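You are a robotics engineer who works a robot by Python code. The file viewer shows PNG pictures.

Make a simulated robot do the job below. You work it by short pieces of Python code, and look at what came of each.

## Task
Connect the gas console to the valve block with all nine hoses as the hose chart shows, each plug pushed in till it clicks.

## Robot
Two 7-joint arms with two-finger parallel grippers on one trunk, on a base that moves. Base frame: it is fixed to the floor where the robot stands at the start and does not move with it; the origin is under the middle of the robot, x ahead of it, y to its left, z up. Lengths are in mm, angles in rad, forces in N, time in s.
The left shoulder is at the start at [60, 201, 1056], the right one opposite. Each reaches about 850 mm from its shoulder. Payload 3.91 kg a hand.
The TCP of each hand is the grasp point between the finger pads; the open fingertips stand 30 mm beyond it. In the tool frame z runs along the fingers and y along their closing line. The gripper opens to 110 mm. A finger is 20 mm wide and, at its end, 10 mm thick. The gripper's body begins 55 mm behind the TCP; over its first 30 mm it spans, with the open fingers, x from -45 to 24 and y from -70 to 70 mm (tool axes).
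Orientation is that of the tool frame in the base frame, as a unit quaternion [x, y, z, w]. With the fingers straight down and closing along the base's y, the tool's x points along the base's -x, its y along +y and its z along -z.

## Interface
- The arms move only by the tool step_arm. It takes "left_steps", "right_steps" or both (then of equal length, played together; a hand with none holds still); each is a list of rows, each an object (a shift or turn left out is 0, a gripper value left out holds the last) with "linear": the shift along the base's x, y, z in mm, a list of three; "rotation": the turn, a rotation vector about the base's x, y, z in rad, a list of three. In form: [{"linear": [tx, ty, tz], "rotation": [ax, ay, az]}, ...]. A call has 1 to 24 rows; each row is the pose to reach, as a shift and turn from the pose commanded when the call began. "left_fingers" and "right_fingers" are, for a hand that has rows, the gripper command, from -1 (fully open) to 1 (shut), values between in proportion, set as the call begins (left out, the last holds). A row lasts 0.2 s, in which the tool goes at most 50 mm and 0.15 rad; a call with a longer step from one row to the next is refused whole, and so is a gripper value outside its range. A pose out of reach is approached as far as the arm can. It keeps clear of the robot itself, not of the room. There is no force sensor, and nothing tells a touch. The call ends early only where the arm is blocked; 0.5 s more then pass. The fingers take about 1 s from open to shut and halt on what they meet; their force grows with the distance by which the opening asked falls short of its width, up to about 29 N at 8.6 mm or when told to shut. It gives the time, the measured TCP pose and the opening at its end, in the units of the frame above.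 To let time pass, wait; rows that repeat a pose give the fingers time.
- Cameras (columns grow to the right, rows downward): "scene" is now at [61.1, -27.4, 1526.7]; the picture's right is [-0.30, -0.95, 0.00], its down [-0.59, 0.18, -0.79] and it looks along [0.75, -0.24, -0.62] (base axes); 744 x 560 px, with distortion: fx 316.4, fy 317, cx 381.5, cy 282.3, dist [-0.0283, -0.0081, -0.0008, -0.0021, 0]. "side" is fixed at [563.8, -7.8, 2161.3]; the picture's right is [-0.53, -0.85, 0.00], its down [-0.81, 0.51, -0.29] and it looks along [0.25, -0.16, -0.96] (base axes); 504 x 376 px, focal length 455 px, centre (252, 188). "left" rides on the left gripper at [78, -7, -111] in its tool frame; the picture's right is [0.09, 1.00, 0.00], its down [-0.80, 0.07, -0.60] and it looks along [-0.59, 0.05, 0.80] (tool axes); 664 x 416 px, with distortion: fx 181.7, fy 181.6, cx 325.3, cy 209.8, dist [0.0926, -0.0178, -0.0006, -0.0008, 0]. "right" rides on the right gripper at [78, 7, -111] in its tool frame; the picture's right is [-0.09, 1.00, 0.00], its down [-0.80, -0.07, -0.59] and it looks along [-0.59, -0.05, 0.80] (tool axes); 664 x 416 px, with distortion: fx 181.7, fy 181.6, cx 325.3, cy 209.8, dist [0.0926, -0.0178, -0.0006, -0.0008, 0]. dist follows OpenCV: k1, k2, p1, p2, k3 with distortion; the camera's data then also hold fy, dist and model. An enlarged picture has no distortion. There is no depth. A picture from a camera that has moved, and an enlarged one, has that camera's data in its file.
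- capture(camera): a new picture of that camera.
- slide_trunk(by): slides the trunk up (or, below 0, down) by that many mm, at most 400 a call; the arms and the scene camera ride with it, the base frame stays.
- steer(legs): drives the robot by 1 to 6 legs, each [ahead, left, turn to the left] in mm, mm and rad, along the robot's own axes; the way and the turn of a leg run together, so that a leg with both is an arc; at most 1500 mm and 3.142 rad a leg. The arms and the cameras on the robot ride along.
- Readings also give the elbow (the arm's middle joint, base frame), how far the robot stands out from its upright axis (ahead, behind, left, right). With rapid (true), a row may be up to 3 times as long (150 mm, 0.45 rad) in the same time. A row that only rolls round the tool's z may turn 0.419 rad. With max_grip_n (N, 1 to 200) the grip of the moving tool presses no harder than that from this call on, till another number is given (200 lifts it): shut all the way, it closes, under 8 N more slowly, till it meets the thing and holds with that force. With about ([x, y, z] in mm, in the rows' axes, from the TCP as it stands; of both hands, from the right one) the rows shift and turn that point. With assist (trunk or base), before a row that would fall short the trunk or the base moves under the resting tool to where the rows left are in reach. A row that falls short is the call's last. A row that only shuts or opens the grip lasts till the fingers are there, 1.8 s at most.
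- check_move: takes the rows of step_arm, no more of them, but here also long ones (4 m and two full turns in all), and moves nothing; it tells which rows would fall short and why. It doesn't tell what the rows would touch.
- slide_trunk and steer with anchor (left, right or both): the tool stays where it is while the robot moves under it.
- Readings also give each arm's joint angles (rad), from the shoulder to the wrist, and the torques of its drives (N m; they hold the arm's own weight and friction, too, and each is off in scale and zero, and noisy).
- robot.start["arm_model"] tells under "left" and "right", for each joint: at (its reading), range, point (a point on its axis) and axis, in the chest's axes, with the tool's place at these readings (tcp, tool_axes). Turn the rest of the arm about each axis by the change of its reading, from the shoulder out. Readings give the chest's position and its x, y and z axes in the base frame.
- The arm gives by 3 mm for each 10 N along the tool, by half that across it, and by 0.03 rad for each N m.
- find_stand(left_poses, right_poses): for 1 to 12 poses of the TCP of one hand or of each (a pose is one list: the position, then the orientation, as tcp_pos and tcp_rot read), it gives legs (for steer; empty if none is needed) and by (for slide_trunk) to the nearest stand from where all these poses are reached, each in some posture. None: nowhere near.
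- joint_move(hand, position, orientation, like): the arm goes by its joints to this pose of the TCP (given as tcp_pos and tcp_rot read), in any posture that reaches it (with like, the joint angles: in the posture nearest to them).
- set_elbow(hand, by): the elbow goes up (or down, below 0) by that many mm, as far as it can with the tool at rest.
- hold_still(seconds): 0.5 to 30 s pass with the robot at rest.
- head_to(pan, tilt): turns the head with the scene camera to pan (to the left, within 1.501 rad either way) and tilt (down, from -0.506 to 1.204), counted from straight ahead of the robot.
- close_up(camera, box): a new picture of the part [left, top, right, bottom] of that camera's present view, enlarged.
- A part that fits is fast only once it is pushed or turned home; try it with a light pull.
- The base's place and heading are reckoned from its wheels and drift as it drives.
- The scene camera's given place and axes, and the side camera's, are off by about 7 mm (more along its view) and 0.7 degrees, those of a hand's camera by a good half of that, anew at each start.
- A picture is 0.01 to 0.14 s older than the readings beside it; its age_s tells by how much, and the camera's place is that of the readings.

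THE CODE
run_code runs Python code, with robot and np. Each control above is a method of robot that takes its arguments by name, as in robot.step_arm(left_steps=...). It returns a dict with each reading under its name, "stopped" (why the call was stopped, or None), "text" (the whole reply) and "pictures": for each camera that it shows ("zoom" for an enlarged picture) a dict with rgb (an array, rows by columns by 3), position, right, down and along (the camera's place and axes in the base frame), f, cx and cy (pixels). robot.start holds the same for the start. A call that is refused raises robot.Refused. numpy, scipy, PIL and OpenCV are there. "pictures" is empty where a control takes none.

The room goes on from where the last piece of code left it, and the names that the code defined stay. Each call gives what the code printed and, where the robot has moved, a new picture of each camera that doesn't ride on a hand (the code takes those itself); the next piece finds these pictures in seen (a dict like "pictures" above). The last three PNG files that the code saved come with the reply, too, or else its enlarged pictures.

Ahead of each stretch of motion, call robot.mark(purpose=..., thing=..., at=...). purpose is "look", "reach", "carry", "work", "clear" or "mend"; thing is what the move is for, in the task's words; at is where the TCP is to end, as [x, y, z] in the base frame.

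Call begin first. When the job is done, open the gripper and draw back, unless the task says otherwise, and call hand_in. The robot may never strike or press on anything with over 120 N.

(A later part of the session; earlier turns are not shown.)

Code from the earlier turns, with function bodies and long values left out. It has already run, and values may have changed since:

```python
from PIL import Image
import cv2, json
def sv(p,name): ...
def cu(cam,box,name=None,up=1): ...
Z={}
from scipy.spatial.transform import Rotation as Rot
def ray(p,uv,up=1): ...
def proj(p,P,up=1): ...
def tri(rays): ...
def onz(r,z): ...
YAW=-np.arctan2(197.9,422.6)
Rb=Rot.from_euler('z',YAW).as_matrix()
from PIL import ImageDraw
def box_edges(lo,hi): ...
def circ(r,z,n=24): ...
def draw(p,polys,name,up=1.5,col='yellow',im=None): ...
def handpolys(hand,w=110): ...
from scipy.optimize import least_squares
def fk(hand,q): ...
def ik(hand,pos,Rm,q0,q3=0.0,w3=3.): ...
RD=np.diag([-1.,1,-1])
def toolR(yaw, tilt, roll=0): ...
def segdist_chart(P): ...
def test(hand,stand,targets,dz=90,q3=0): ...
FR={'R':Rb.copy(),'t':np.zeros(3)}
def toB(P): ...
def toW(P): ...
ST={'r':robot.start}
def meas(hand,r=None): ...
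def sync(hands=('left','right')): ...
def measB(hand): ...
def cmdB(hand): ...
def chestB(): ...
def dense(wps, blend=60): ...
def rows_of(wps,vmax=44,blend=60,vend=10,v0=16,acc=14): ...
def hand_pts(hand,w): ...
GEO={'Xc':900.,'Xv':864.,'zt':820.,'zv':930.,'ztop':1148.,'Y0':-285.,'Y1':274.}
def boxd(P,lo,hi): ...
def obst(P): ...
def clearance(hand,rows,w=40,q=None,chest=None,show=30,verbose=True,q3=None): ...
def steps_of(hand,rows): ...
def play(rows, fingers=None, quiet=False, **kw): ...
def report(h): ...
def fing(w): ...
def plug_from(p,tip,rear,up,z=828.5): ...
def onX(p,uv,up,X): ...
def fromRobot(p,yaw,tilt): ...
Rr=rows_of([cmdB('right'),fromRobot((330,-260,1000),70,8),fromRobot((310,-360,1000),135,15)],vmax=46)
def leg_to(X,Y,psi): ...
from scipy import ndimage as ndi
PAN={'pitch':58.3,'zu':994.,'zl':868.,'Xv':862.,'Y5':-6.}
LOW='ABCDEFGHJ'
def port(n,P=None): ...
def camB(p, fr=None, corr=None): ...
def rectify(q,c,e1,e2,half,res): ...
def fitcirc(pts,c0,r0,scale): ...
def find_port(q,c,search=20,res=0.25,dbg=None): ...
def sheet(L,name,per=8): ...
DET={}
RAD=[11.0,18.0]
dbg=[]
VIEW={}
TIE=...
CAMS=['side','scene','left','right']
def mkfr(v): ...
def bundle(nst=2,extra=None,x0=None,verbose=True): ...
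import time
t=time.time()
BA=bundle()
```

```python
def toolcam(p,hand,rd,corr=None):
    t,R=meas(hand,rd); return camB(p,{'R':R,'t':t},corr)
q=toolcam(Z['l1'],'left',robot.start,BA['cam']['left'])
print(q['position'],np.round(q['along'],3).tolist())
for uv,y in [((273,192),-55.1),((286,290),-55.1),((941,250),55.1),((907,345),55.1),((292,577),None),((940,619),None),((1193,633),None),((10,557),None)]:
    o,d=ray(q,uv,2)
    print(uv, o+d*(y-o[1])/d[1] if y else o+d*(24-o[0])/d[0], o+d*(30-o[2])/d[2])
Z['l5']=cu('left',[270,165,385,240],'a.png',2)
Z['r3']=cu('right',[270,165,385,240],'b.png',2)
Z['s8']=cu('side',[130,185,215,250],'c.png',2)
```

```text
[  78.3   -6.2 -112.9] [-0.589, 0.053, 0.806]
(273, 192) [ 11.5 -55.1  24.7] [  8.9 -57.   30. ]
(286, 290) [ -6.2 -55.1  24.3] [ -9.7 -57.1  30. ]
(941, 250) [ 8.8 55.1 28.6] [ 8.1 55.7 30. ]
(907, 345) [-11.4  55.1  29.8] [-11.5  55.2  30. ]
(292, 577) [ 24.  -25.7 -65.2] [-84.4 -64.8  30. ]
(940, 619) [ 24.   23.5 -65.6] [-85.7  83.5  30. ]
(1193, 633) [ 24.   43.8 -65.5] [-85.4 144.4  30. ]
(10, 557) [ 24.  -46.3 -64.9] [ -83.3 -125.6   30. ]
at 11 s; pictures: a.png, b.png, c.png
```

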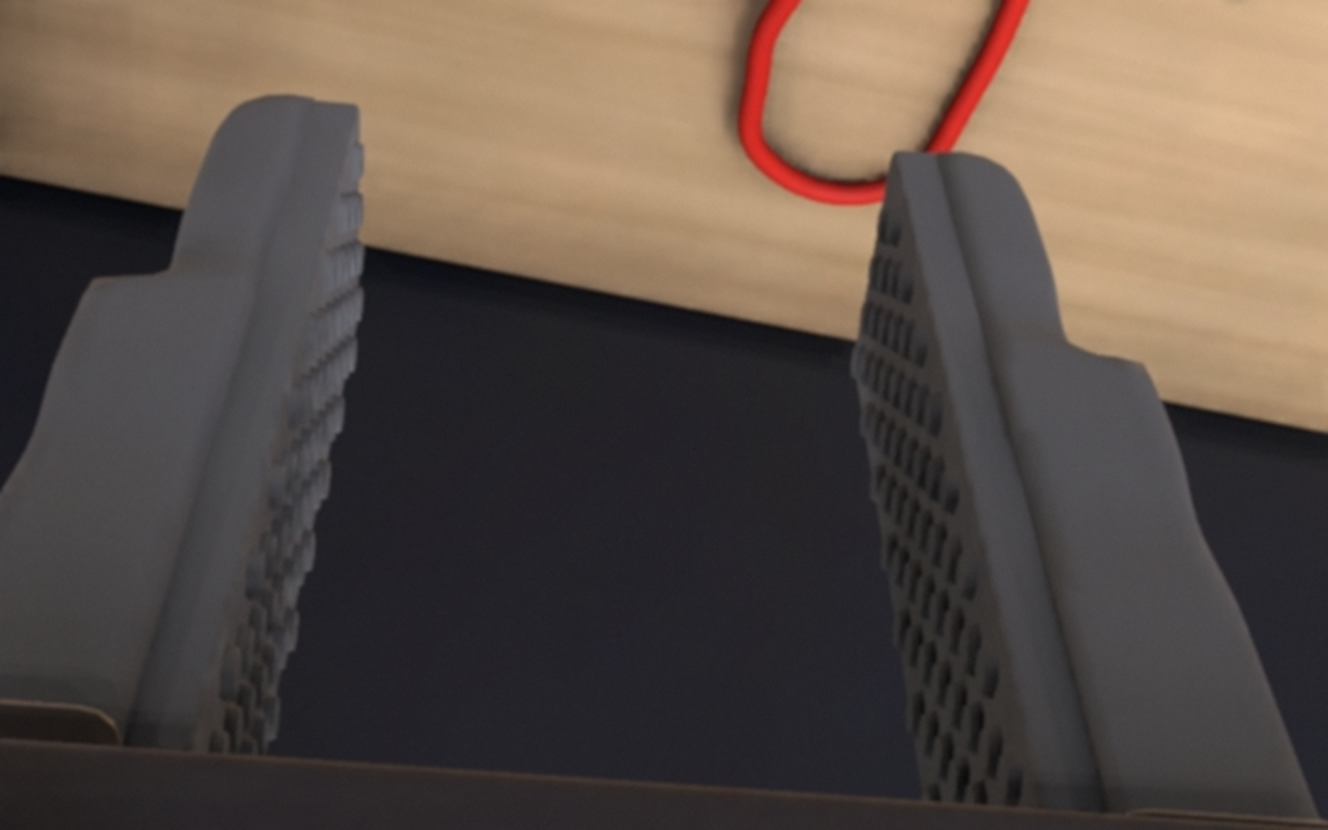

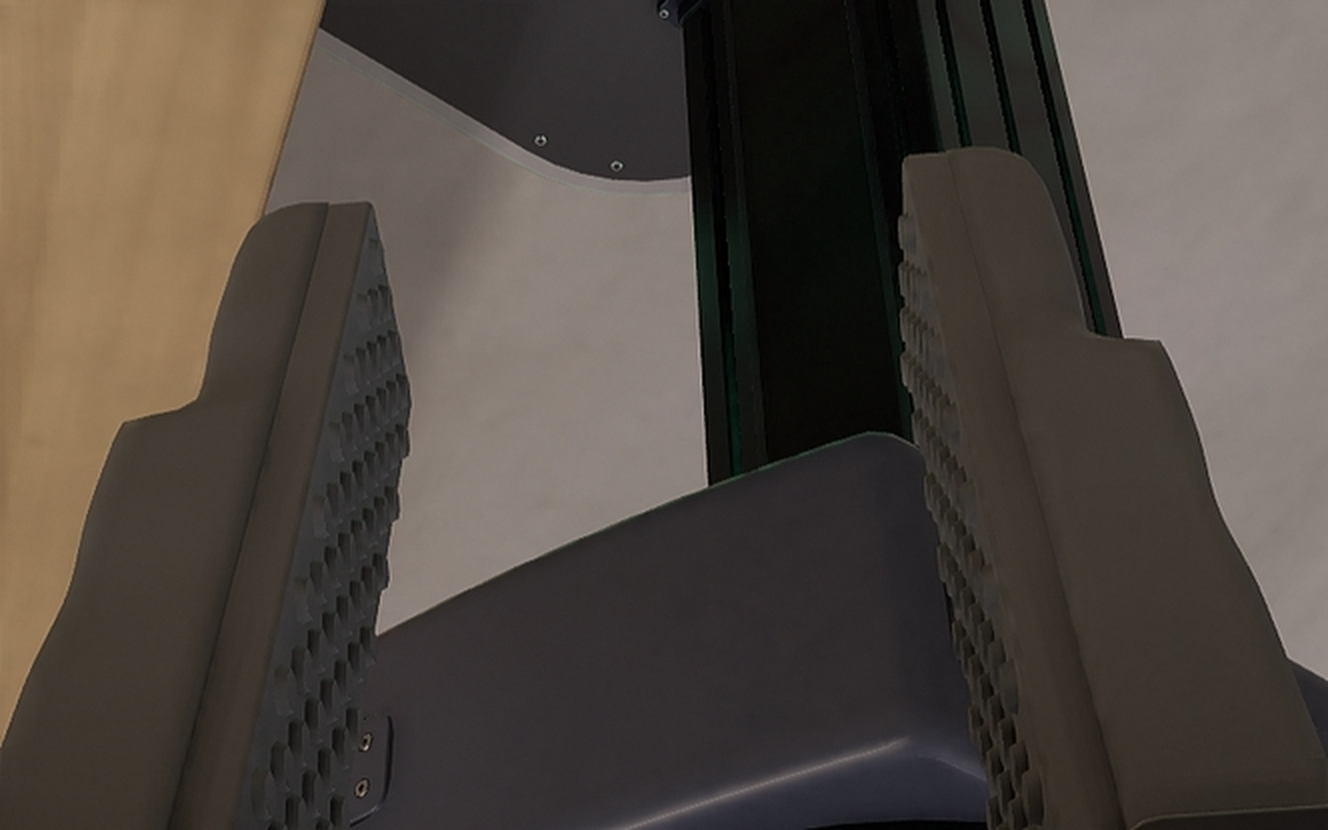

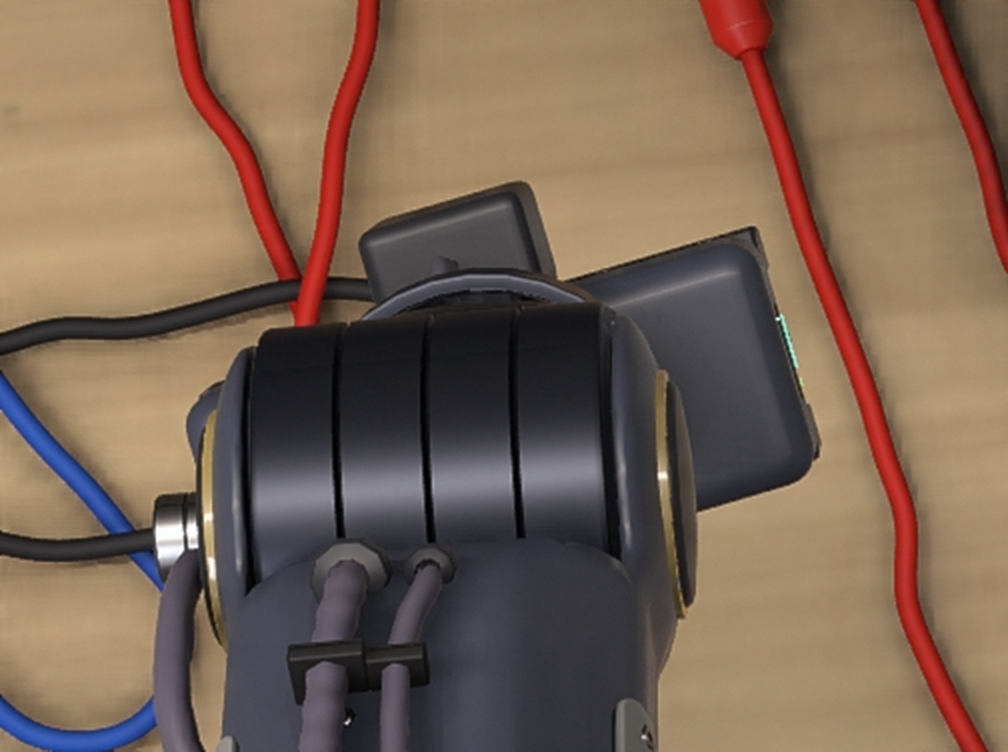

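```python
FO={'left':[('l1',robot.start,110.2,[(1,-1,(273,192)),(-1,-1,(286,290)),(1,1,(941,250)),(-1,1,(907,345))]),('l5',ST['r'],40.0,[(1,-1,(358,104)),(1,1,(895,153))])],
    'right':[('g3',robot.start,110.0,[(1,-1,(696,533)),(-1,-1,(714,585)),(1,1,(1080,499)),(-1,1,(1074,556))]),('r3',ST['r'],40.1,[(1,-1,(371,203)),(1,1,(903,157))])]}
SC={'left':('l1',[(10,557),(292,577),(940,619),(1193,633)]),'right':('g3',[(551,768),(694,760),(1061,738),(1221,729)])}
# nominal mounts, from the pictures' own data
MOUNT={}
for h,ks in (('left',[('left0',robot.start),('l5',ST['r'])]),('right',[('right0',robot.start),('r3',ST['r'])])):
    for k,rd in ks:
        q=toolcam(Z[k],h,rd); print(h,k,q['position'],np.round(q['right'],4).tolist(),np.round(q['along'],4).tolist())
    s=-1 if h=='left' else 1
    Cm=np.mean([np.array([toolcam(Z[k],h,rd)[a] for a in('right','down','along')]).T for k,rd in ks],0); U,_,Vt=np.linalg.svd(Cm)
    MOUNT[h]=(np.array([78.,7*s,-111]),U@Vt)
def mountcam(p,h,corr):
    q=dict(p); o,C=MOUNT[h]; q.update(position=o,right=C[:,0],down=C[:,1],along=C[:,2])
    return camB(q,{'R':np.eye(3),'t':np.zeros(3)},corr)
def fres(cl,cr,g):
    a,b,xs,y1,y2,zs=g; R=[]
    for h,c in (('left',cl),('right',cr)):
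        for k,rd,w,obs in FO[h]:
            q=mountcam(Z[k],h,c)
            for sx,sy,uv in obs: R.append((proj(q,[sx*a,sy*(w/2+b),30])[0]-np.array(uv)/2)/(1.0 if k!='l5' and k!='r3' else 1.5))
        k,uvs=SC[h]; q=mountcam(Z[k],h,c)
        for y,uv in zip((-y2,-y1,y1,y2),uvs): R.append((proj(q,[xs,y,zs])[0]-np.array(uv)/2)/1.0)
    R.append([(a-10)/1,(b-.5)/.5,(xs-24)/1.5])
    return np.concatenate(R)
sc6=np.array([1,1,1,1e-3,1e-3,1e-3])
s=least_squares(lambda x:np.r_[fres(x[:6]*sc6,x[6:12]*sc6,x[12:]),x[:12]/np.tile([2.5,2.5,4,5,5,5],2)],np.r_[np.zeros(12),10,.5,24,25,45,-65])
sd=np.sqrt(np.diag(np.linalg.inv(s.jac.T@s.jac)))
print(s.cost,s.x,sd); print(s.fun)
```

```text
left left0 [  78.4   -6.2 -109.9] [0.0858, 0.9963, -0.0011] [-0.5935, 0.052, 0.8031]
left l5 [  78.5   -6.9 -110.9] [0.087, 0.9962, -0.0007] [-0.5907, 0.0522, 0.8052]
right right0 [  79.4    7.7 -113.5] [-0.0877, 0.9961, 0.0018] [-0.5908, -0.0534, 0.8051]
right r3 [  77.4    6.9 -113.4] [-0.0867, 0.9962, -0.0006] [-0.5914, -0.051, 0.8047]
8.541147398875776 [  1.7   0.3  -0.9   4.6   2.5  -7.7  -0.5  -4.2  -3.2  -1.8  -1.    4.4   9.6   0.7  23.9  24.8  45.2 -64. ] [0.3 0.6 0.8 3.5 2.1 1.6 0.4 0.6 0.8 3.7 2.8 2.4 0.1 0.2 1.2 0.6 1.  1.1]
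[-0.2 -0.7  0.1  1.1 -0.5 -0.6  0.8 -1.1 -0.1  0.5 -0.1 -0.2  0.2  0.4  0.  -0.5 -0.1 -0.4 -0.   0.8 -0.2 -1.  -0.1 -0.3  0.5  0.1 -0.3  0.3  0.3 -0.  -0.1
  0.7 -0.4  0.2  0.  -0.1  0.2 -0.1 -0.1 -0.4 -0.4  0.5 -0.   0.7  0.1 -0.2  0.9  0.5 -1.5 -0.2 -1.7 -0.8 -0.4 -0.2  0.9]
at 11 s; pictures: none, as the robot has not moved
```

```python
GF=s.x[12:].copy()
BA=bundle(extra=lambda o,Q:[fres(o['cam']['left'],o['cam']['right'],GF),[(o['pan']['pitch']-58)/0.08]])
```

```text
cost 26.288250925380538 426
st [[-2.5  7.2  2.9]
 [-4.1  1.2 24.3]] [[1.2 1.6 2.7]
 [1.  2.1 2.4]]
{'pitch': np.float64(57.99324191246004), 'zu': np.float64(994.263265708319), 'zl': np.float64(879.3818759866953), 'Xv': np.float64(860.0234158724606), 'Y5': -6.0} 828.5899795997683
sd {'pitch': np.float64(0.07260843604082404), 'zu': np.float64(0.9598834186537043), 'zl': np.float64(1.0052875641290862), 'Xv': np.float64(0.24162448188969063), 'Y5': -6.0} 1.0792608309551965
side [ 3.4  0.1  6.5 -2.8 -3.8  0.6] sd [1.6 2.7 1.6 2.1 1.2 2.6]
scene [ -2.6   3.6  -2.4   0.8 -10.5  -2.8] sd [1.5 1.8 1.2 2.2 2.2 2. ]
left [ 1.7  0.4 -0.9  5.2  2.  -6.4] sd [0.2 0.2 0.1 1.7 1.7 1.8]
right [-0.6 -4.1 -3.2 -0.9 -0.8  5.4] sd [0.3 0.3 0.2 2.2 2.3 2.6]
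l0 [-0.1 -0.1 -0.1  0.1 -0.3  0.1]
l1 [ 0.1  0.1  0.  -0.4  0.3 -0.1]
l2 [-0.1  0.3 -0.5  0.6  0.3  2.7]
r0 [ 0.2 -0.3  0.3  0.2  0.8  1. ]
r1 [-0.1 -0.4 -0.3  1.1 -0.2 -0.1]
sc0 [ 0.   0.2  0.1 -0.1  0.1 -0.1]
sc1 [-0.   0.1 -0.2  0.   0.1  0.3]
sc2 [-0.1 -0.2  0.1  0.1 -0.6 -0.3]
blueA1 [1030.5  672.8  828.3]
blueA2 [996.7 710.  828.6]
blkA1 [889.6 720.8 828.3]
blkA2 [848.4 723.5 828.6]
redA1 [753.2 480.3 828.7]
redA2 [762.8 420.1 829. ]
redBo [984.3 363.8 828.7]
redBi [994.7 316.5 828.7]
blkB1 [762.6 632.8 828.5]
blkB2 [716.6 673.1 828.3]
grn1 [585.4 675.3 828.4]
grn2 [545.4 669.5 828.6]
blueB1 [540.8 573.8 828.5]
grnR1 [ 475.9 -215.8  828.8]
grnR2 [ 471.9 -263.6  828.7]
#chBR [ 506.2 -190.   824.5]
#chBL [500.5 229.  823.4]
#chTL [ 650.3  231.3 1083.7]
#chTR [ 655.9 -188.2 1084.2]
#vTL [861.8 272.9 932.9]
#vBL [861.8 272.3 819.2]
#vTR [ 861.3 -284.1  933.7]
#vBR [ 858.4 -282.7  825.2]
[]
at 11 s; pictures: none, as the robot has not moved
```

```python
FR.update(mkfr(BA['st'][1])); FR0=mkfr(BA['st'][0]); PAN.update(pitch=58.,zu=994.3,zl=879.4,Xv=860.)
CORR=dict(BA['cam']); GEO.update(Xv=860.,zv=934.,zt=820.)
def segdist_chart(P):
    P=np.atleast_2d(P); a=np.array([505.,822]); b=np.array([657.,1085]); d=b-a
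    q=P[:,[0,2]]; s=np.clip((q-a)@d/(d@d),0,1); e=np.linalg.norm(q-(a+s[:,None]*d),axis=1)
    dy=np.maximum(0,np.maximum(P[:,1]-232,-191-P[:,1]))
    return np.hypot(e,dy)
def CB(p,cam): return camB(p,FR0 if cam=='side' else FR,CORR[cam])
def grid(im,half,res,step=5):
    im=Image.fromarray(im); d=ImageDraw.Draw(im); h1,h2=half
    for a in np.arange(-(h1//step)*step,h1,step):
        x=(a+h1)/res; d.line([(x,0),(x,12 if a%10==0 else 6)],fill='white'); d.line([(x,im.height),(x,im.height-10)],fill='white')
        if a%10==0: d.text((x+2,12),str(int(a)),fill='white')
    for b in np.arange(-(h2//step)*step,h2,step):
        y=(b+h2)/res; d.line([(0,y),(10,y)],fill='white'); d.text((12,y-5),str(int(b)),fill='white')
    return np.array(im)
Z['l6']=cu('left',[335,40,445,110])
L=[]
for p,cam,tip,yaw in [(Z['l6'],'left',(762.8,420.1),-154.6),(Z['s7'],'side',(779,-79),-96.1),(Z['s2'],'side',(585.4,675.3),112),(Z['s1'],'side',(889.6,720.8),87)]:
    e1=np.array([np.cos(np.radians(yaw)),np.sin(np.radians(yaw)),0]); e2=np.cross(e1,[0,0,1])
    im,ok=rectify(CB(p,cam),np.r_[tip,828.6]-25*e1,e1,e2,(40,15),0.07); L.append(grid(im,(40,15),0.07))
Image.fromarray(np.vstack(L[:2])).save('a.png'); Image.fromarray(np.vstack(L[2:])).save('b.png')
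print(CB(Z['l6'],'left')['position'],CB(Z['s7'],'side')['position'])
```

```text
[ 680.   352.9 1166. ] [ 521.3  221.5 2155. ]
at 11 s; pictures: a.png, b.png
```

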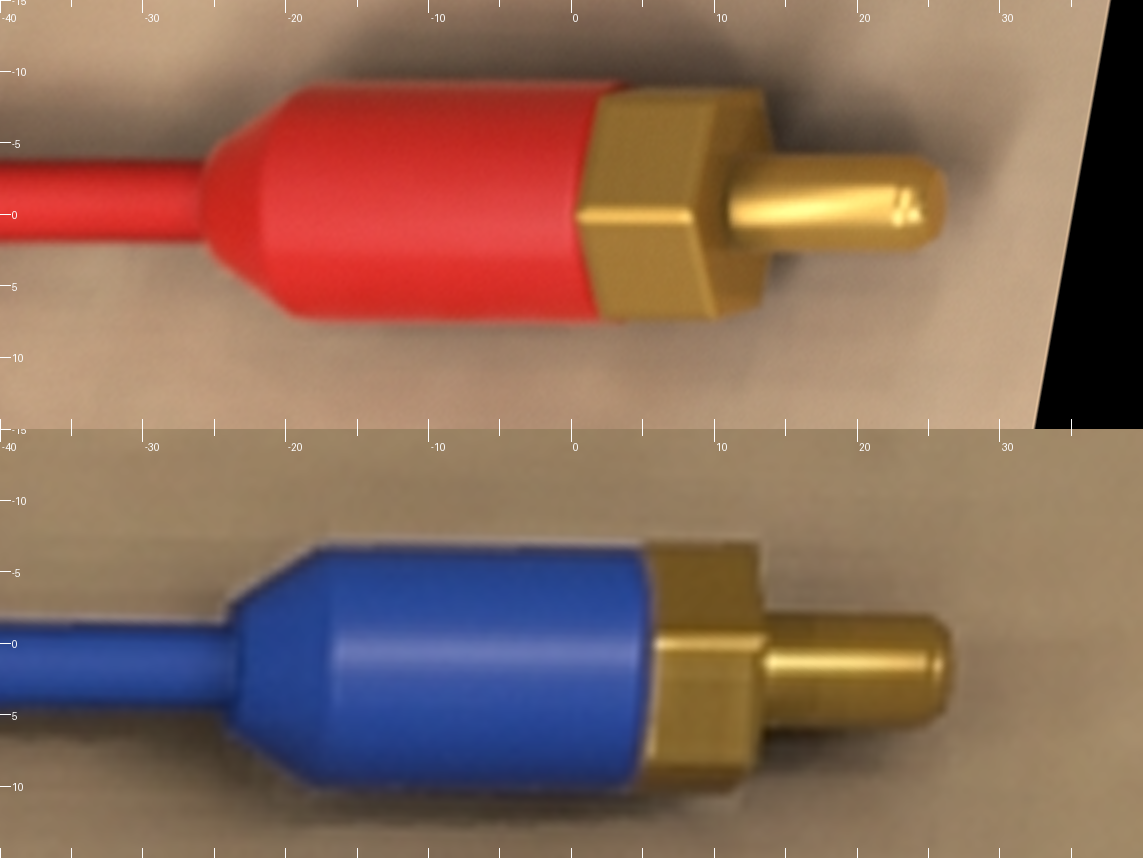

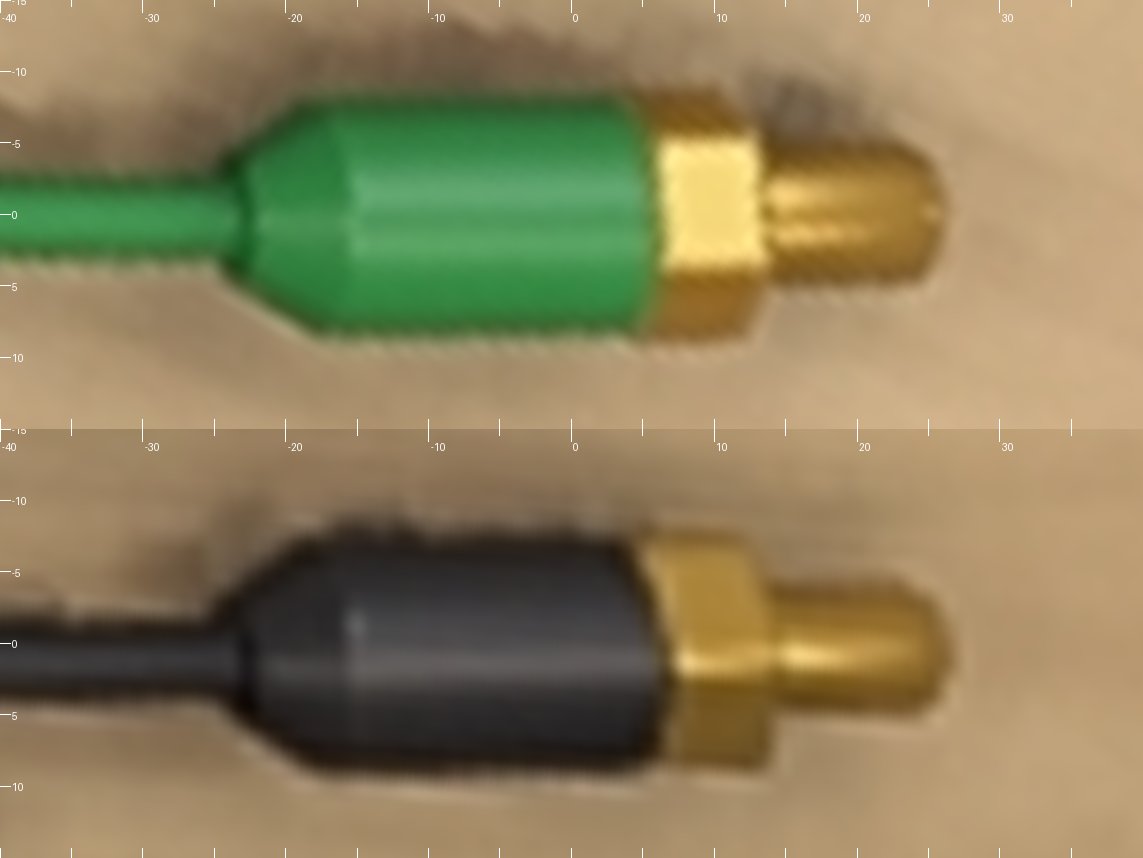

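```python
RN={'red':3.3,'blue':3.9,'black':4.5,'green':5.1}; RB=8.35
def axis_of(yaw,pitch): return np.array([np.cos(yaw)*np.cos(pitch),np.sin(yaw)*np.cos(pitch),np.sin(pitch)])
def plug_contour(q,H,a,col,held=False):
    # returns 3D points, 3D tangents, outward offset (mm), kind
    C=q['position']; v=C-H; vp=v-(v@a)*a; d=np.linalg.norm(vp); u=vp/d; w=np.cross(a,u); rn=RN[col]
    P=[];T=[];O=[];K=[]
    def ring(s,r,ph): return H+s*a+r*(np.cos(ph)*u+np.sin(ph)*w), -np.sin(ph)*u+np.cos(ph)*w
    for sg in (-1,1):
        ph=sg*np.arccos(RB/d)
        for s in np.linspace(-28.5,-9.5,10): P.append(ring(s,RB,ph)[0]);T.append(a);O.append(0);K.append(0)
        ph=sg*np.arccos(rn/d)
        for s in np.linspace(5,11.5,7): P.append(ring(s,rn,ph)[0]);T.append(a);O.append(0);K.append(1)
    for ph in np.radians(np.linspace(-62,62,19)):
        p,t=ring(-8,RB,ph); P.append(p);T.append(t);O.append(0);K.append(2)
    behind=(v@a)<0; rho=1.7
    for ph in np.radians(np.linspace(-70,70,13)):
        p,t=ring(14-rho,rn-rho,ph if behind else np.pi-ph); P.append(p);T.append(t);O.append(rho);K.append(3)
    for ph in np.radians(np.linspace(-50,50,9)):
        p,t=ring(-30,RB,ph); P.append(p);T.append(t);O.append(0);K.append(4)
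    P=np.array(P);T=np.array(T);O=np.array(O);K=np.array(K)
    uv=proj(q,P); t2=proj(q,P+0.05*T)-uv; t2/=np.linalg.norm(t2,axis=1)[:,None]; n=np.stack([-t2[:,1],t2[:,0]],1)
    ref=proj(q,H+4*a)[0]; n*=np.sign(np.sum((uv-ref)*n,1))[:,None]
    k=K==3
    if k.any():
        # push out along the 3D normal that is perpendicular to the view ray and the tangent
        rv=P[k]-C; N=np.cross(rv,T[k]); N/=np.linalg.norm(N,axis=1)[:,None]; N*=np.sign(N@a)[:,None]
        uv[k]=proj(q,P[k]+rho*N)
    sc=q['f']/((P-C)@q['along'])
    return uv,n,K,sc
def fit_plug(qs,H0,yaw0,pitch0,col,sig=(5,5,.01,.15,.001),kinds=(0,1,2,3),rng=(3,1.5,.8,.5),name=None,basis=None,skip=None):
    # sig: prior sd along x,y,z of basis, yaw, pitch
    if isinstance(qs,dict): qs=[qs]
    Bm=np.eye(3) if basis is None else basis
    labs=[]
    for q in qs:
        lab=cv2.cvtColor(q['rgb'].astype(np.float32)/255,cv2.COLOR_RGB2Lab)*np.array([1,1.6,1.6],np.float32); labs.append(cv2.GaussianBlur(lab,(0,0),0.9))
    x=np.zeros(5); sig=np.array(sig,float)
    def pose(x): return np.array(H0)+Bm@x[:3],axis_of(yaw0+x[3],pitch0+x[4])
    for rg in rng:
        M=[]
        for q,lab in zip(qs,labs):
            uv,n,K,sc=plug_contour(q,*pose(x),col); E=np.zeros_like(uv); W=np.zeros(len(uv))
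            for i in range(len(uv)):
                if K[i] not in kinds or (skip is not None and skip(i,K[i])): continue
                m=max(rg*sc[i],2.5); tt=np.arange(-m-1,m+1.01,0.25); xy=uv[i]+tt[:,None]*n[i]-0.5
                if xy.min()<1 or xy[:,0].max()>lab.shape[1]-2 or xy[:,1].max()>lab.shape[0]-2: continue
                tv=np.array([-n[i][1],n[i][0]])
                pr=np.mean([np.stack([ndi.map_coordinates(lab[...,j],[xy[:,1]+o*tv[1],xy[:,0]+o*tv[0]],order=1) for j in range(3)],1) for o in(-1,0,1)],0)
                g=np.linalg.norm(pr[8:]-pr[:-8],axis=1); t_=tt[4:-4]; j=(g*np.exp(-.5*(t_/m/1.2)**2)).argmax()
                while 0<j<len(g)-1 and max(g[j-1],g[j+1])>g[j]: j+=1 if g[j+1]>g[j-1] else -1
                if j==0 or j==len(g)-1 or g[j]<2.0: continue
                lo,hi=max(0,j-5),min(len(g),j+6); wv=np.clip(g[lo:hi]-0.75*g[j],0,None)
                E[i]=uv[i]+(t_[lo:hi]@wv/wv.sum())*n[i]; W[i]=min(1,g[j]/8)
            M.append((E,W,n,sc,K))
        sg=max(0.12,rg/5)
        def f(x):
            R=[]
            for q,(E,W,n,sc,K) in zip(qs,M):
                uv=plug_contour(q,*pose(x),col)[0]; e=np.sum((uv-E)*n,1)/sc/sg*(W>0); R.append(np.sqrt(W)*np.sign(e)*np.sqrt(np.log1p(e*e)))
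            return np.r_[np.concatenate(R),x/sig]
        s=least_squares(f,x,x_scale=[1,1,1,.02,.02]); x=s.x
    H,a=pose(x); info=[]; ims=[]
    for q,(E,W,n,sc,K) in zip(qs,M):
        uv=plug_contour(q,H,a,col)[0]; e=np.sum((uv-E)*n,1)/sc
        info.append({int(k):(int(((K==k)&(W>0)&(abs(e)<.25)).sum()),round(float(np.median(e[(K==k)&(W>0)])),2)) for k in set(K[W>0])})
        if name:
            c=proj(q,H-8*a)[0]; m=36*np.median(sc); up=600/(2*m)
            im=Image.fromarray(q['rgb']).transform((600,600),Image.EXTENT,(c[0]-m,c[1]-m,c[0]+m,c[1]+m),Image.BICUBIC); d=ImageDraw.Draw(im)
            for i in range(len(uv)):
                p=(uv[i]-c+m)*up; d.ellipse([p[0]-1,p[1]-1,p[0]+1,p[1]+1],fill='cyan')
                if W[i]>0: p=(E[i]-c+m)*up; d.point([tuple(p),(p[0]+1,p[1]),(p[0],p[1]+1),(p[0]+1,p[1]+1)],fill='yellow' if abs(e[i])<.25 else 'magenta')
            ims.append(np.array(im))
    if name: Image.fromarray(np.hstack(ims)).save(name)
    return {'H':H,'a':a,'yaw':np.degrees(yaw0+x[3]),'pitch':np.degrees(pitch0+x[4]),'x':x,'info':info}
def zoom_at(cam,P,mag=5.8):
    p=robot.capture(camera=cam)['pictures'][cam]; Hh,W=p['rgb'].shape[:2]
    c=proj(CB(p,cam),P)[0]; w,h=W/mag/2,Hh/mag/2; c=np.clip(c,[w,h],[W-w,Hh-h])
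    z=cu(cam,[int(round(c[0]-w)),int(round(c[1]-h)),int(round(c[0]+w)),int(round(c[1]+h))]); return CB(z,cam)
ZP=828.5
def table_plug(cam,tip,yaw,col,name=None,rng=(4,2,1,.6)):
    a=axis_of(np.radians(yaw),0); H=np.r_[tip[:2],ZP]-14*a
    q=zoom_at(cam,H-8*a); o=fit_plug(q,H,np.radians(yaw),0,col,name=name,rng=rng); o['tip']=o['H']+14*o['a']; o['col']=col
    print(cam,col,'tip',o['tip'],'yaw %.1f'%o['yaw'],o['info']); return o
for cam,n in (('side','a.png'),('left','b.png'),('scene','c.png')): o=table_plug(cam,(985,364),12,'red',n)
```

```text
side red tip [985.1 364.1 828.5] yaw 13.1 [{0: (10, 0.28), 1: (11, 0.06), 2: (19, -0.01), 3: (8, -0.21)}]
left red tip [985.6 363.5 828.5] yaw 12.8 [{0: (11, 0.16), 1: (7, 0.13), 2: (19, -0.02), 3: (13, -0.02)}]
scene red tip [984.7 363.1 828.5] yaw 13.0 [{0: (10, 0.07), 1: (11, 0.02), 2: (17, -0.0), 3: (13, -0.06)}]
at 11 s; pictures: a.png, b.png, c.png
```

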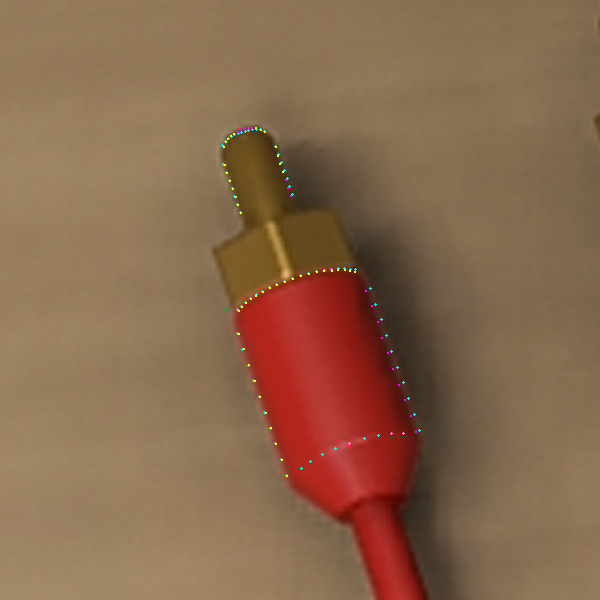

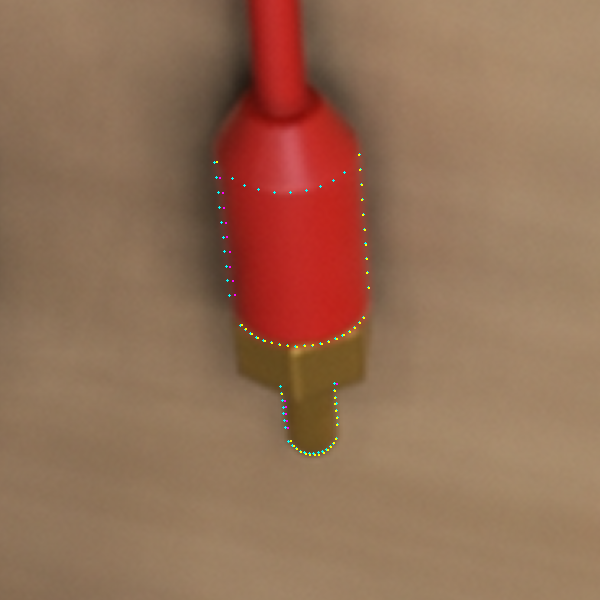

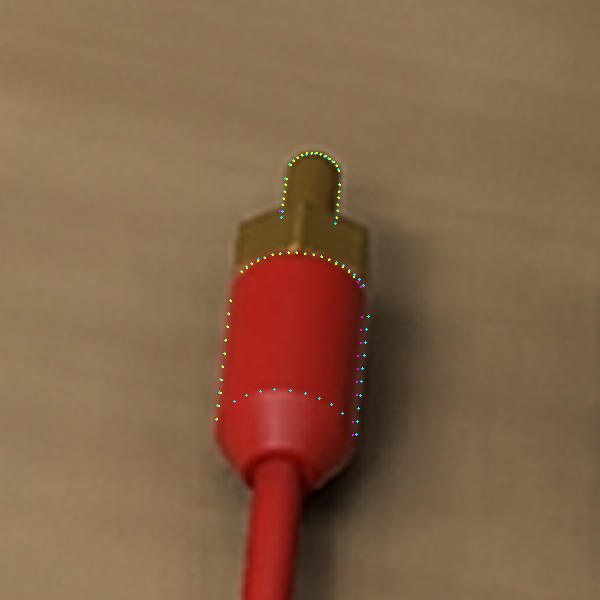

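```python
RB=8.1; RN={'red':3.2,'blue':3.8,'black':4.4,'green':5.0}
def grasp_pose(H,yaw,tilt,roll=0,c=1.0,sc=-19.,pitch=0):
    R=toolR(yaw,tilt,roll); Fp=toolR(yaw,0,roll)@RD; th=np.radians(tilt); ro=np.radians(roll)
    if pitch:
        Rp=Rot.from_rotvec(np.radians(-pitch)*toolR(yaw,0)[:,1]).as_matrix(); R=Rp@R; Fp=Rp@Fp
    h=(8.2-c-22*abs(np.sin(ro)))/np.cos(ro)
    off=(-h*np.tan(th)+min(h/np.tan(th),20/np.cos(th)-h*np.tan(th)))/2
    corner=np.array(H)+(sc-off)*Fp[:,0]-h*Fp[:,2]
    return corner-R@np.array([10,0,30.]),R
def clearance(hand,rows,w=40,q=None,chest=None,show=30,verbose=True,q3=None,w3=0.0):
    c,Rc=chest or chestB(); q=np.array(ST['r'][hand+'_joint angles'] if q is None else q)
    HP=hand_pts(hand,w); worst={}; qs=[]
    if q3 is None: q3=q[2]
    for i,(p,R) in enumerate(rows):
        q,e=ik(hand,Rc.T@(p-c),Rc.T@R,q,q3,w3=w3); qs.append(q)
        pts=fk(hand,q)[2]@Rc.T+c
        parts={k:(p+v@R.T,0) for k,v in HP.items()}
        parts['fore']=(pts[3]+np.linspace(0,1,24)[:,None]*(p-205*R[:,2]-pts[3]),47)
        parts['upper']=(pts[1]+np.linspace(0,1,10)[:,None]*(pts[3]-pts[1]),65)
        for k,(P,rad) in parts.items():
            for o,d in obst(P).items():
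                m=d.min()-rad
                if m<worst.get((k,o),(1e9,))[0]: worst[(k,o)]=(m,i)
        if e>2: worst[('reach','')]=min(worst.get(('reach',''),(0,i)),(-e,i))
    qs=np.array(qs)
    if verbose:
        print(len(rows),'rows;',{a+'-'+b:(round(float(v[0])),v[1]) for (a,b),v in worst.items() if v[0]<show},'| q_end',np.array2string(qs[-1],precision=2),'elbow',pts[3],'min|q6| %.2f'%np.abs(qs[:,5]).min(),'max dq %.2f'%(np.abs(np.diff(qs,axis=0)).max() if len(qs)>1 else 0))
    return qs
# check the posture model against the first move
c0=(np.array(robot.start['chest position']),np.eye(3))
for h,rows in (('left',L if False else None),('right',Rr)):
    if rows: 
        q=np.array(robot.start[h+'_joint angles'])
        for p,R in rows: q,e=ik(h,Rb@p-c0[0],Rb@R,q,0,w3=0)
        print(q.round(2).tolist(),ST['r'][h+'_joint angles'])
o1=table_plug('side',(731,-74),-96,'blue','a.png'); o2=table_plug('side',(779,-79),-96,'blue')
G=grasp_pose(o1['H'],o1['yaw'],15,-4); print(G[0]); sync()
pre=(G[0]+[6,6,55],G[1])
W=[cmdB('left'),(np.array([785,300,1040.]),toolR(-45,12)),(np.array([775,130,985.]),toolR(-96,15,-4)),pre]
rows=rows_of(W,blend=90); qs=clearance('left',rows+[G],32)
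```

```text
[0.34, 0.11, -0.11, 1.91, -0.23, 1.23, -2.69] [0.342, 0.099, -0.106, 1.916, -0.225, 1.23, -2.686]
side blue tip [729.5 -74.3 828.5] yaw -96.5 [{0: (20, -0.07), 1: (14, 0.11), 2: (19, 0.04), 3: (13, 0.04)}]
side blue tip [780.9 -80.  828.5] yaw -90.9 [{0: (5, -0.02), 1: (6, 0.21), 2: (15, 0.0), 3: (2, -0.02)}]
[735.8 -34.8 854.3]
21 rows; {'fing-table': (1, 20)} | q_end [-0.06  1.08  0.11  1.61 -0.38  0.5  -0.88] elbow [ 676.6  188.6 1299.8] min|q6| 0.50 max dq 0.15
at 11 s; pictures: a.png
```

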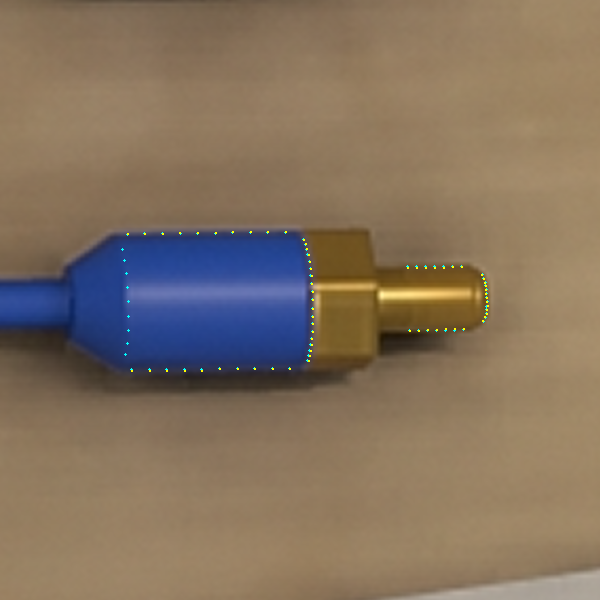

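```python
def score(o): return sum(v[0] for i in o['info'] for k,v in i.items())
def table_plug(cam,tip,yaw,col,name=None,rng=(3,1.5,1,.6),q=None,quiet=False):
    a=axis_of(np.radians(yaw),0); H=np.r_[tip[:2],ZP]-14*a; b=np.cross([0,0,1],a)
    if q is None: q=zoom_at(cam,H-8*a)
    best=None
    for d in [(0,0),(0,2.5),(0,-2.5),(3,0),(-3,0),(3,5),(3,-5),(-3,5),(-3,-5),(6,0),(-6,0)]:
        o=fit_plug(q,H+d[0]*a+d[1]*b,np.radians(yaw),0,col,rng=rng)
        if best is None or score(o)>score(best): best=o
        if score(best)>=56: break
    o=fit_plug(q,best['H'],np.radians(best['yaw']),0,col,rng=(1,.6),name=name); o['tip']=o['H']+14*o['a']; o['col']=col; o['q']=q
    if not quiet: print(cam,col,'tip',o['tip'],'yaw %.1f'%o['yaw'],o['info'])
    return o
def mark(purpose,thing,pB): robot.mark(purpose=purpose,thing=thing,at=[round(float(v),1) for v in toW(pB)])
def snap(cam,name=None,up=2):
    p=robot.capture(camera=cam)['pictures'][cam]
    Image.fromarray(p['rgb']).resize((int(p['rgb'].shape[1]*up),int(p['rgb'].shape[0]*up)),Image.LANCZOS).save(name or cam+'.png'); return CB(p,cam)
mark('reach','blue oxygen hose, first plug',G[0])
r=play({'left':rows},fingers={'left':fing(32)})
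o=table_plug('left',o1['tip'],o1['yaw'],'blue','a.png'); q=snap('left')
```

```text
left t 16.2 tcpB [742.  -26.7 909.5] err [0.2 2.1 0.2] roterr(mrad) [-2.1 -0.8  0.7] w 31.9 q [-0.06  0.94  0.14  1.65 -0.34  0.6  -0.9 ] elbowB [ 658.5  211.  1338.1] chest z 1143.7
left blue tip [728.9 -74.3 828.5] yaw -96.7 [{0: (10, -0.18), 1: (12, 0.03), 2: (19, -0.01), 3: (13, 0.02)}]
at 16 s; pictures: scene, side, a.png, left.png
```

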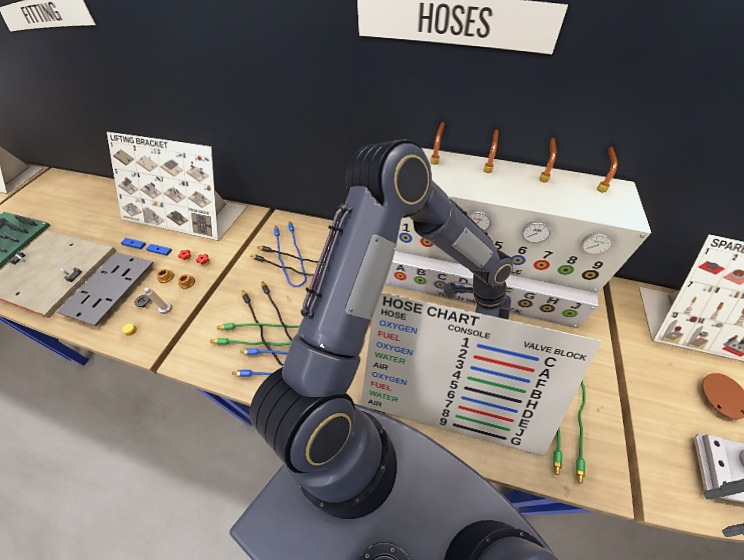

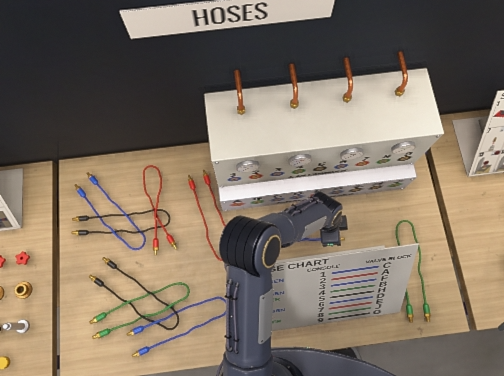

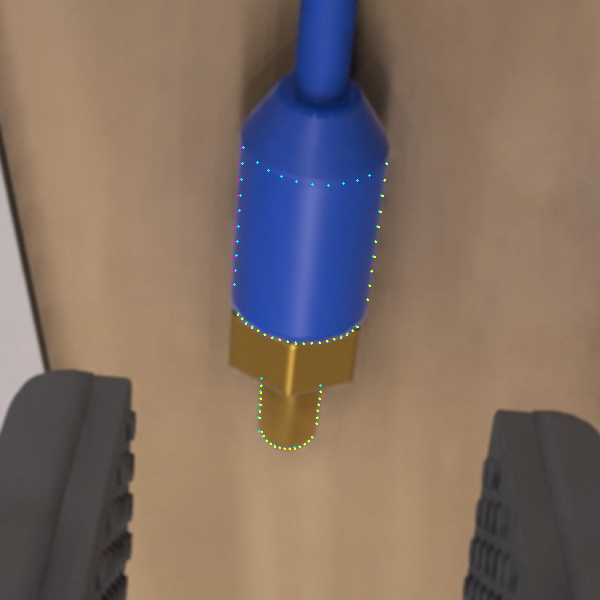

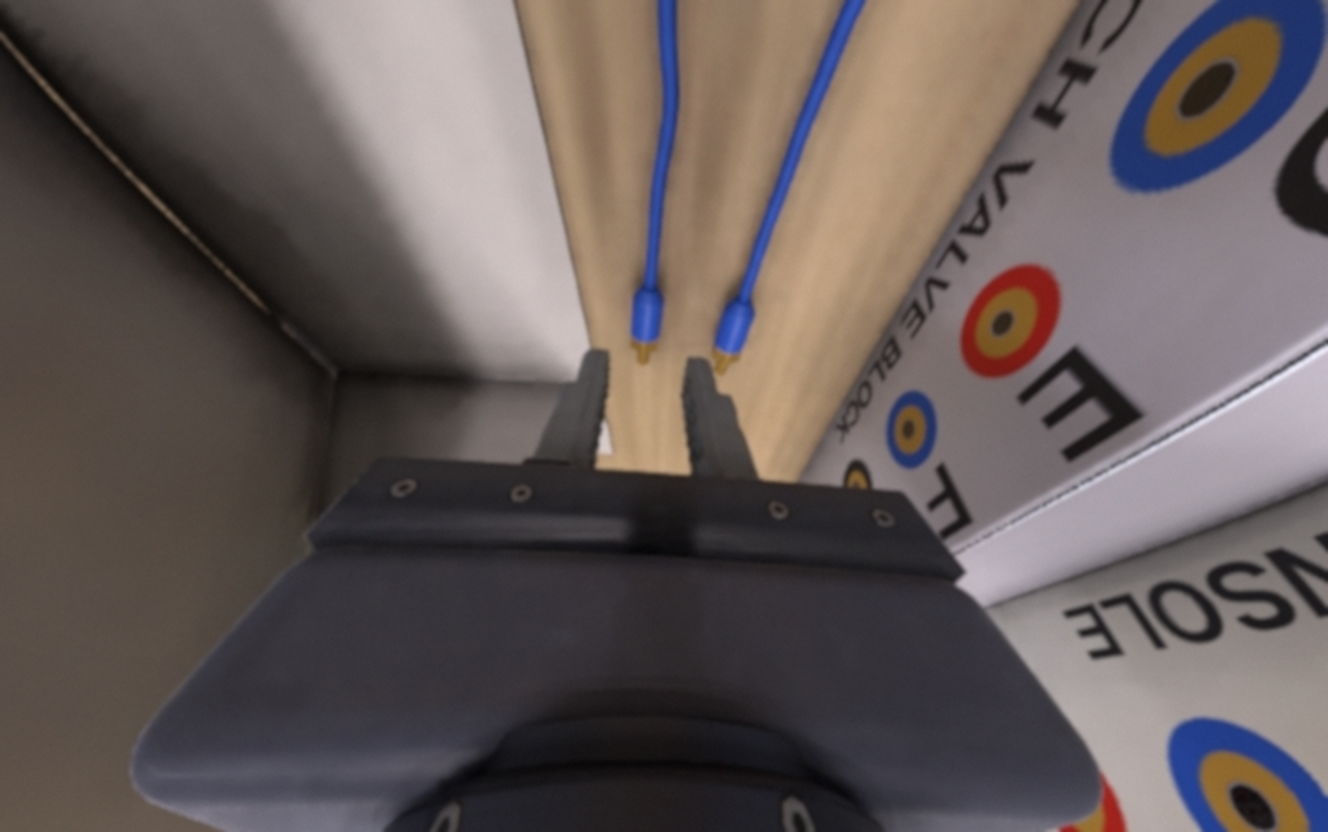

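```python
for uv in [(335,372),(575,382),(590,350),(517,5),(612,455)]: print(uv,onz(ray(q,uv,2),822))
Z['t']=cu('left',[130,140,340,260],'a.png',2)
q0=camB(Z['left0'],FR0,CORR['left'])
print([onz(ray(q0,uv,2),822) for uv in [(343,364),(335,490),(250,482)]])
print(q['position'])
```

```text
(335, 372) [ 508.  -107.1  822. ]
(575, 382) [ 679.8 -102.   822. ]
(590, 350) [695.  -72.5 822. ]
(517, 5) [694.2  64.6 822. ]
(612, 455) [ 696.5 -191.5  822. ]
[array([502. , 229.2, 822. ]), array([673.7, 237.1, 822. ]), array([699.2, 166. , 822. ])]
[753.9  77.6 997.1]
at 16 s; pictures: a.png
```

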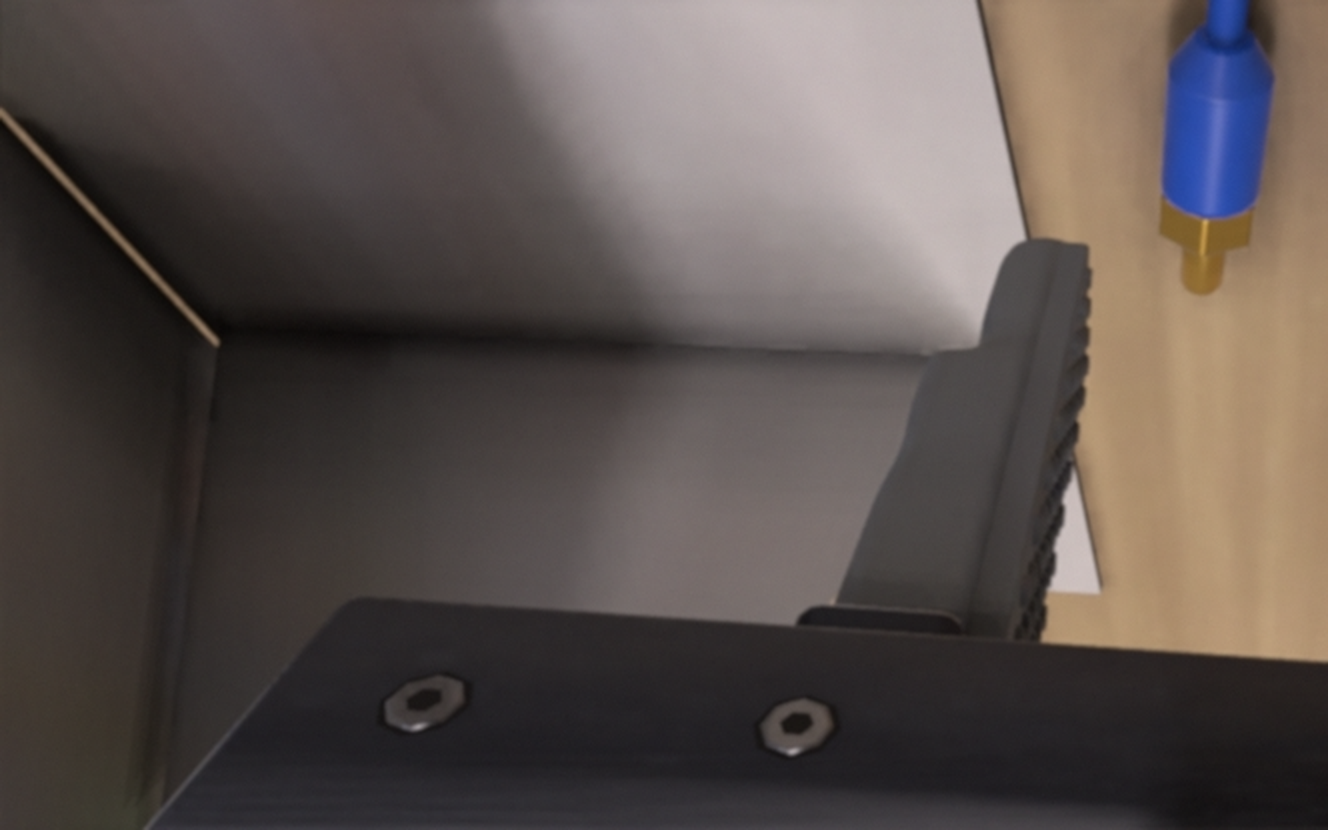

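```python
GUS={'Y':(-104,145),'top':np.array([657.,1085])}
_obst0=obst
def obst(P):
    o=_obst0(P); a=np.array([694.,822]); d=GUS['top']-a; n=np.array([d[1],-d[0]])/np.linalg.norm(d)
    e=np.maximum(np.maximum((P[:,[0,2]]-a)@n,P[:,2]-GUS['top'][1]),0)
    e=np.maximum(e,505+(P[:,2]-822)*152/263-P[:,0])
    o['gusset']=np.min([np.hypot(e,P[:,1]-y) for y in GUS['Y']],0); return o
HELD={}
def grab(hand,o,tilt,roll=0,c=1.0,w=26,sc=-19.,pitch=0):
    G=grasp_pose(o['H'],o['yaw'],tilt,roll,c,sc,pitch)
    rows=rows_of([cmdB(hand),G],vmax=25,vend=5,v0=16,acc=9)
    r=play({hand:rows},fingers={hand:fing(w)},quiet=True)
    if r['stopped']: return
    pm,_=measB(hand); print('down err',pm-G[0])
    r=play({hand:[G]},fingers={hand:1})
    HELD[hand]={'H':G[1].T@(o['H']-G[0]),'a':G[1].T@o['a'],'col':o['col'],'tilt':tilt}
    HELD[hand]['H0']=HELD[hand]['H'].copy(); HELD[hand]['a0']=HELD[hand]['a'].copy()
def hand_zoom(hand,Pt,mag=5.8):
    # close-up of a hand camera around a tool-frame point; returns raw picture and tool-frame camera
    p=robot.capture(camera=hand)['pictures'][hand]; Hh,W=p['rgb'].shape[:2]
    c=proj(mountcam(p,hand,CORR[hand]),Pt)[0]; w,h=W/mag/2,Hh/mag/2; c=np.clip(c,[w,h],[W-w,Hh-h])
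    z=cu(hand,[int(round(c[0]-w)),int(round(c[1]-h)),int(round(c[0]+w)),int(round(c[1]+h))]); return z,mountcam(z,hand,CORR[hand])
def held_fit(hand,name='a.png',sig=(2,.3,.7,.015,.03),upd=True,kinds=(0,1,2,3,4),rng=(2,1,.6,.4)):
    # fit in the nominal plug frame (x along the plug, z up)
    h=HELD[hand]; z,qt=hand_zoom(hand,h['H']-8*h['a'])
    Rn=toolR(0,h['tilt']); q=camB(qt,{'R':Rn.T,'t':np.zeros(3)})
    H0=Rn@h['H0']; a0=Rn@h['a0']
    o=fit_plug(q,H0,np.arctan2(a0[1],a0[0]),np.arcsin(a0[2]),h['col'],sig=sig,name=name,kinds=kinds,rng=rng)
    print('held: dH',o['H']-H0,'dtip',o['H']+14*o['a']-H0-14*a0,'yaw %.1f pitch %.1f'%(o['yaw'],o['pitch']),o['info'])
    if upd: h['H']=Rn.T@o['H']; h['a']=Rn.T@o['a']
    return o
grab('left',o,15,-4)
f=held_fit('left')
```

```text
down err [-0.  -0.2 -1.7]
left t 18.2 tcpB [735.7 -35.4 852.6] err [ 0.3 -0.5 -1.7] roterr(mrad) [1.4 4.  3.2] w 15.6 q [-0.06  1.07  0.11  1.62 -0.37  0.49 -0.89] elbowB [ 675.5  189.6 1300.8] chest z 1143.7
held: dH [0.2 0.2 0.2] dtip [0.2 0.3 0.1] yaw 0.3 pitch -0.2 [{0: (17, -0.01), 1: (5, 0.15), 2: (19, -0.06), 3: (12, 0.03), 4: (3, -0.21)}]
at 18 s; pictures: scene, side, a.png
```

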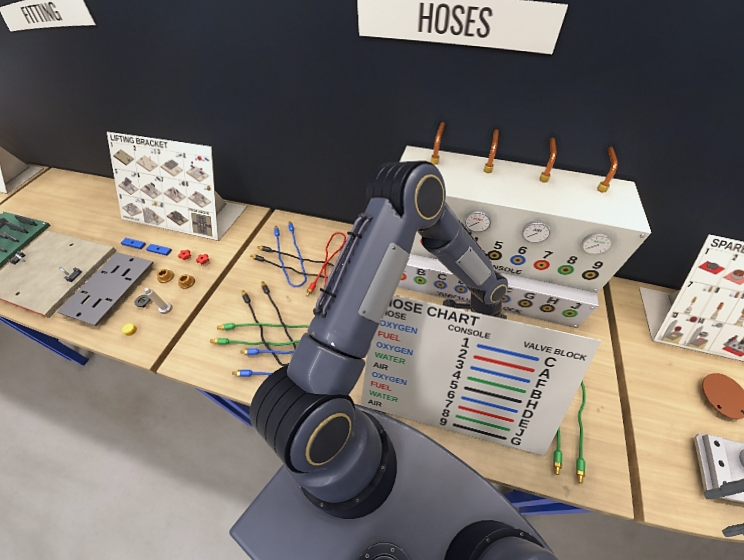

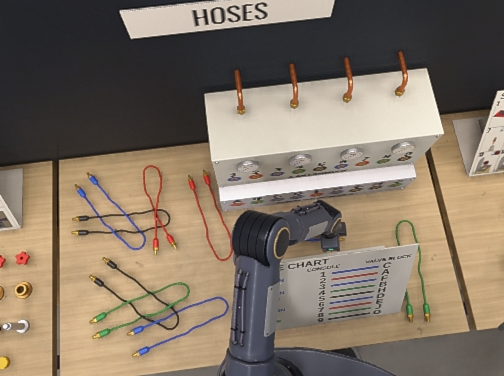

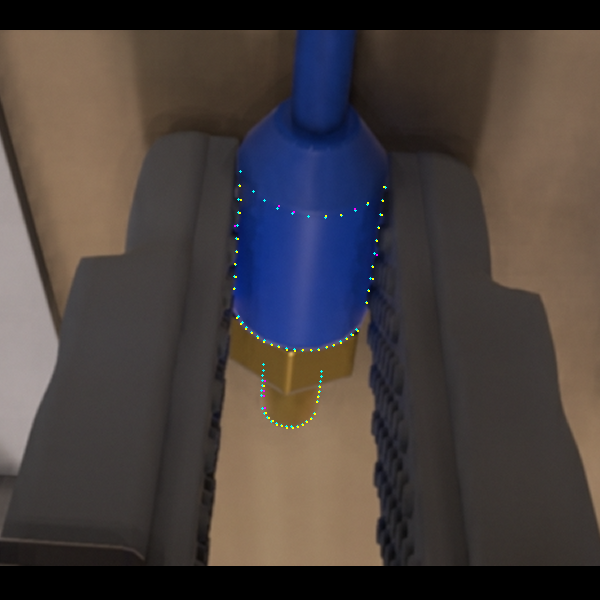

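```python
def align_R(hand,roll=0,dpitch=0):
    h=HELD[hand]; R=toolR(0,h['tilt'],roll); a=R@h['a']; t=axis_of(0,np.radians(dpitch)); v=np.cross(a,t)
    return Rot.from_rotvec(v).as_matrix()@R
def plug_at(hand,H,R): return np.array(H,float)-R@HELD[hand]['H'],R
def held_pose(hand,H,yaw,dtilt=0,roll=0): return plug_at(hand,H,toolR(yaw,HELD[hand]['tilt']+dtilt,roll))
Rin=align_R('left'); P=port('C')
pre=plug_at('left',P-[24,0,0],Rin); c=cmdB('left')
W=[c,(c[0]+[12,8,45],c[1]),held_pose('left',(800,50,895),-45),held_pose('left',P+[-36,0,3],0),pre]
rows=rows_of(W,blend=[25,60,12],vmax=42); qs=clearance('left',rows[2:],16)
qs=clearance('left',[plug_at('left',P,Rin)],26,q=qs[-1])
```

```text
15 rows; {'cam-gusset': (2, 8), 'fore-gusset': (29, 12)} | q_end [-0.45  0.93 -0.62  1.82  0.15  0.26  0.25] elbow [ 602.3  130.7 1373.6] min|q6| 0.23 max dq 0.09
1 rows; {'fing-valve': (9, 0)} | q_end [-0.4   0.95 -0.62  1.74  0.15  0.31  0.23] elbow [ 612.4  133.4 1365.1] min|q6| 0.31 max dq 0.00
at 18 s; pictures: none, as the robot has not moved
```

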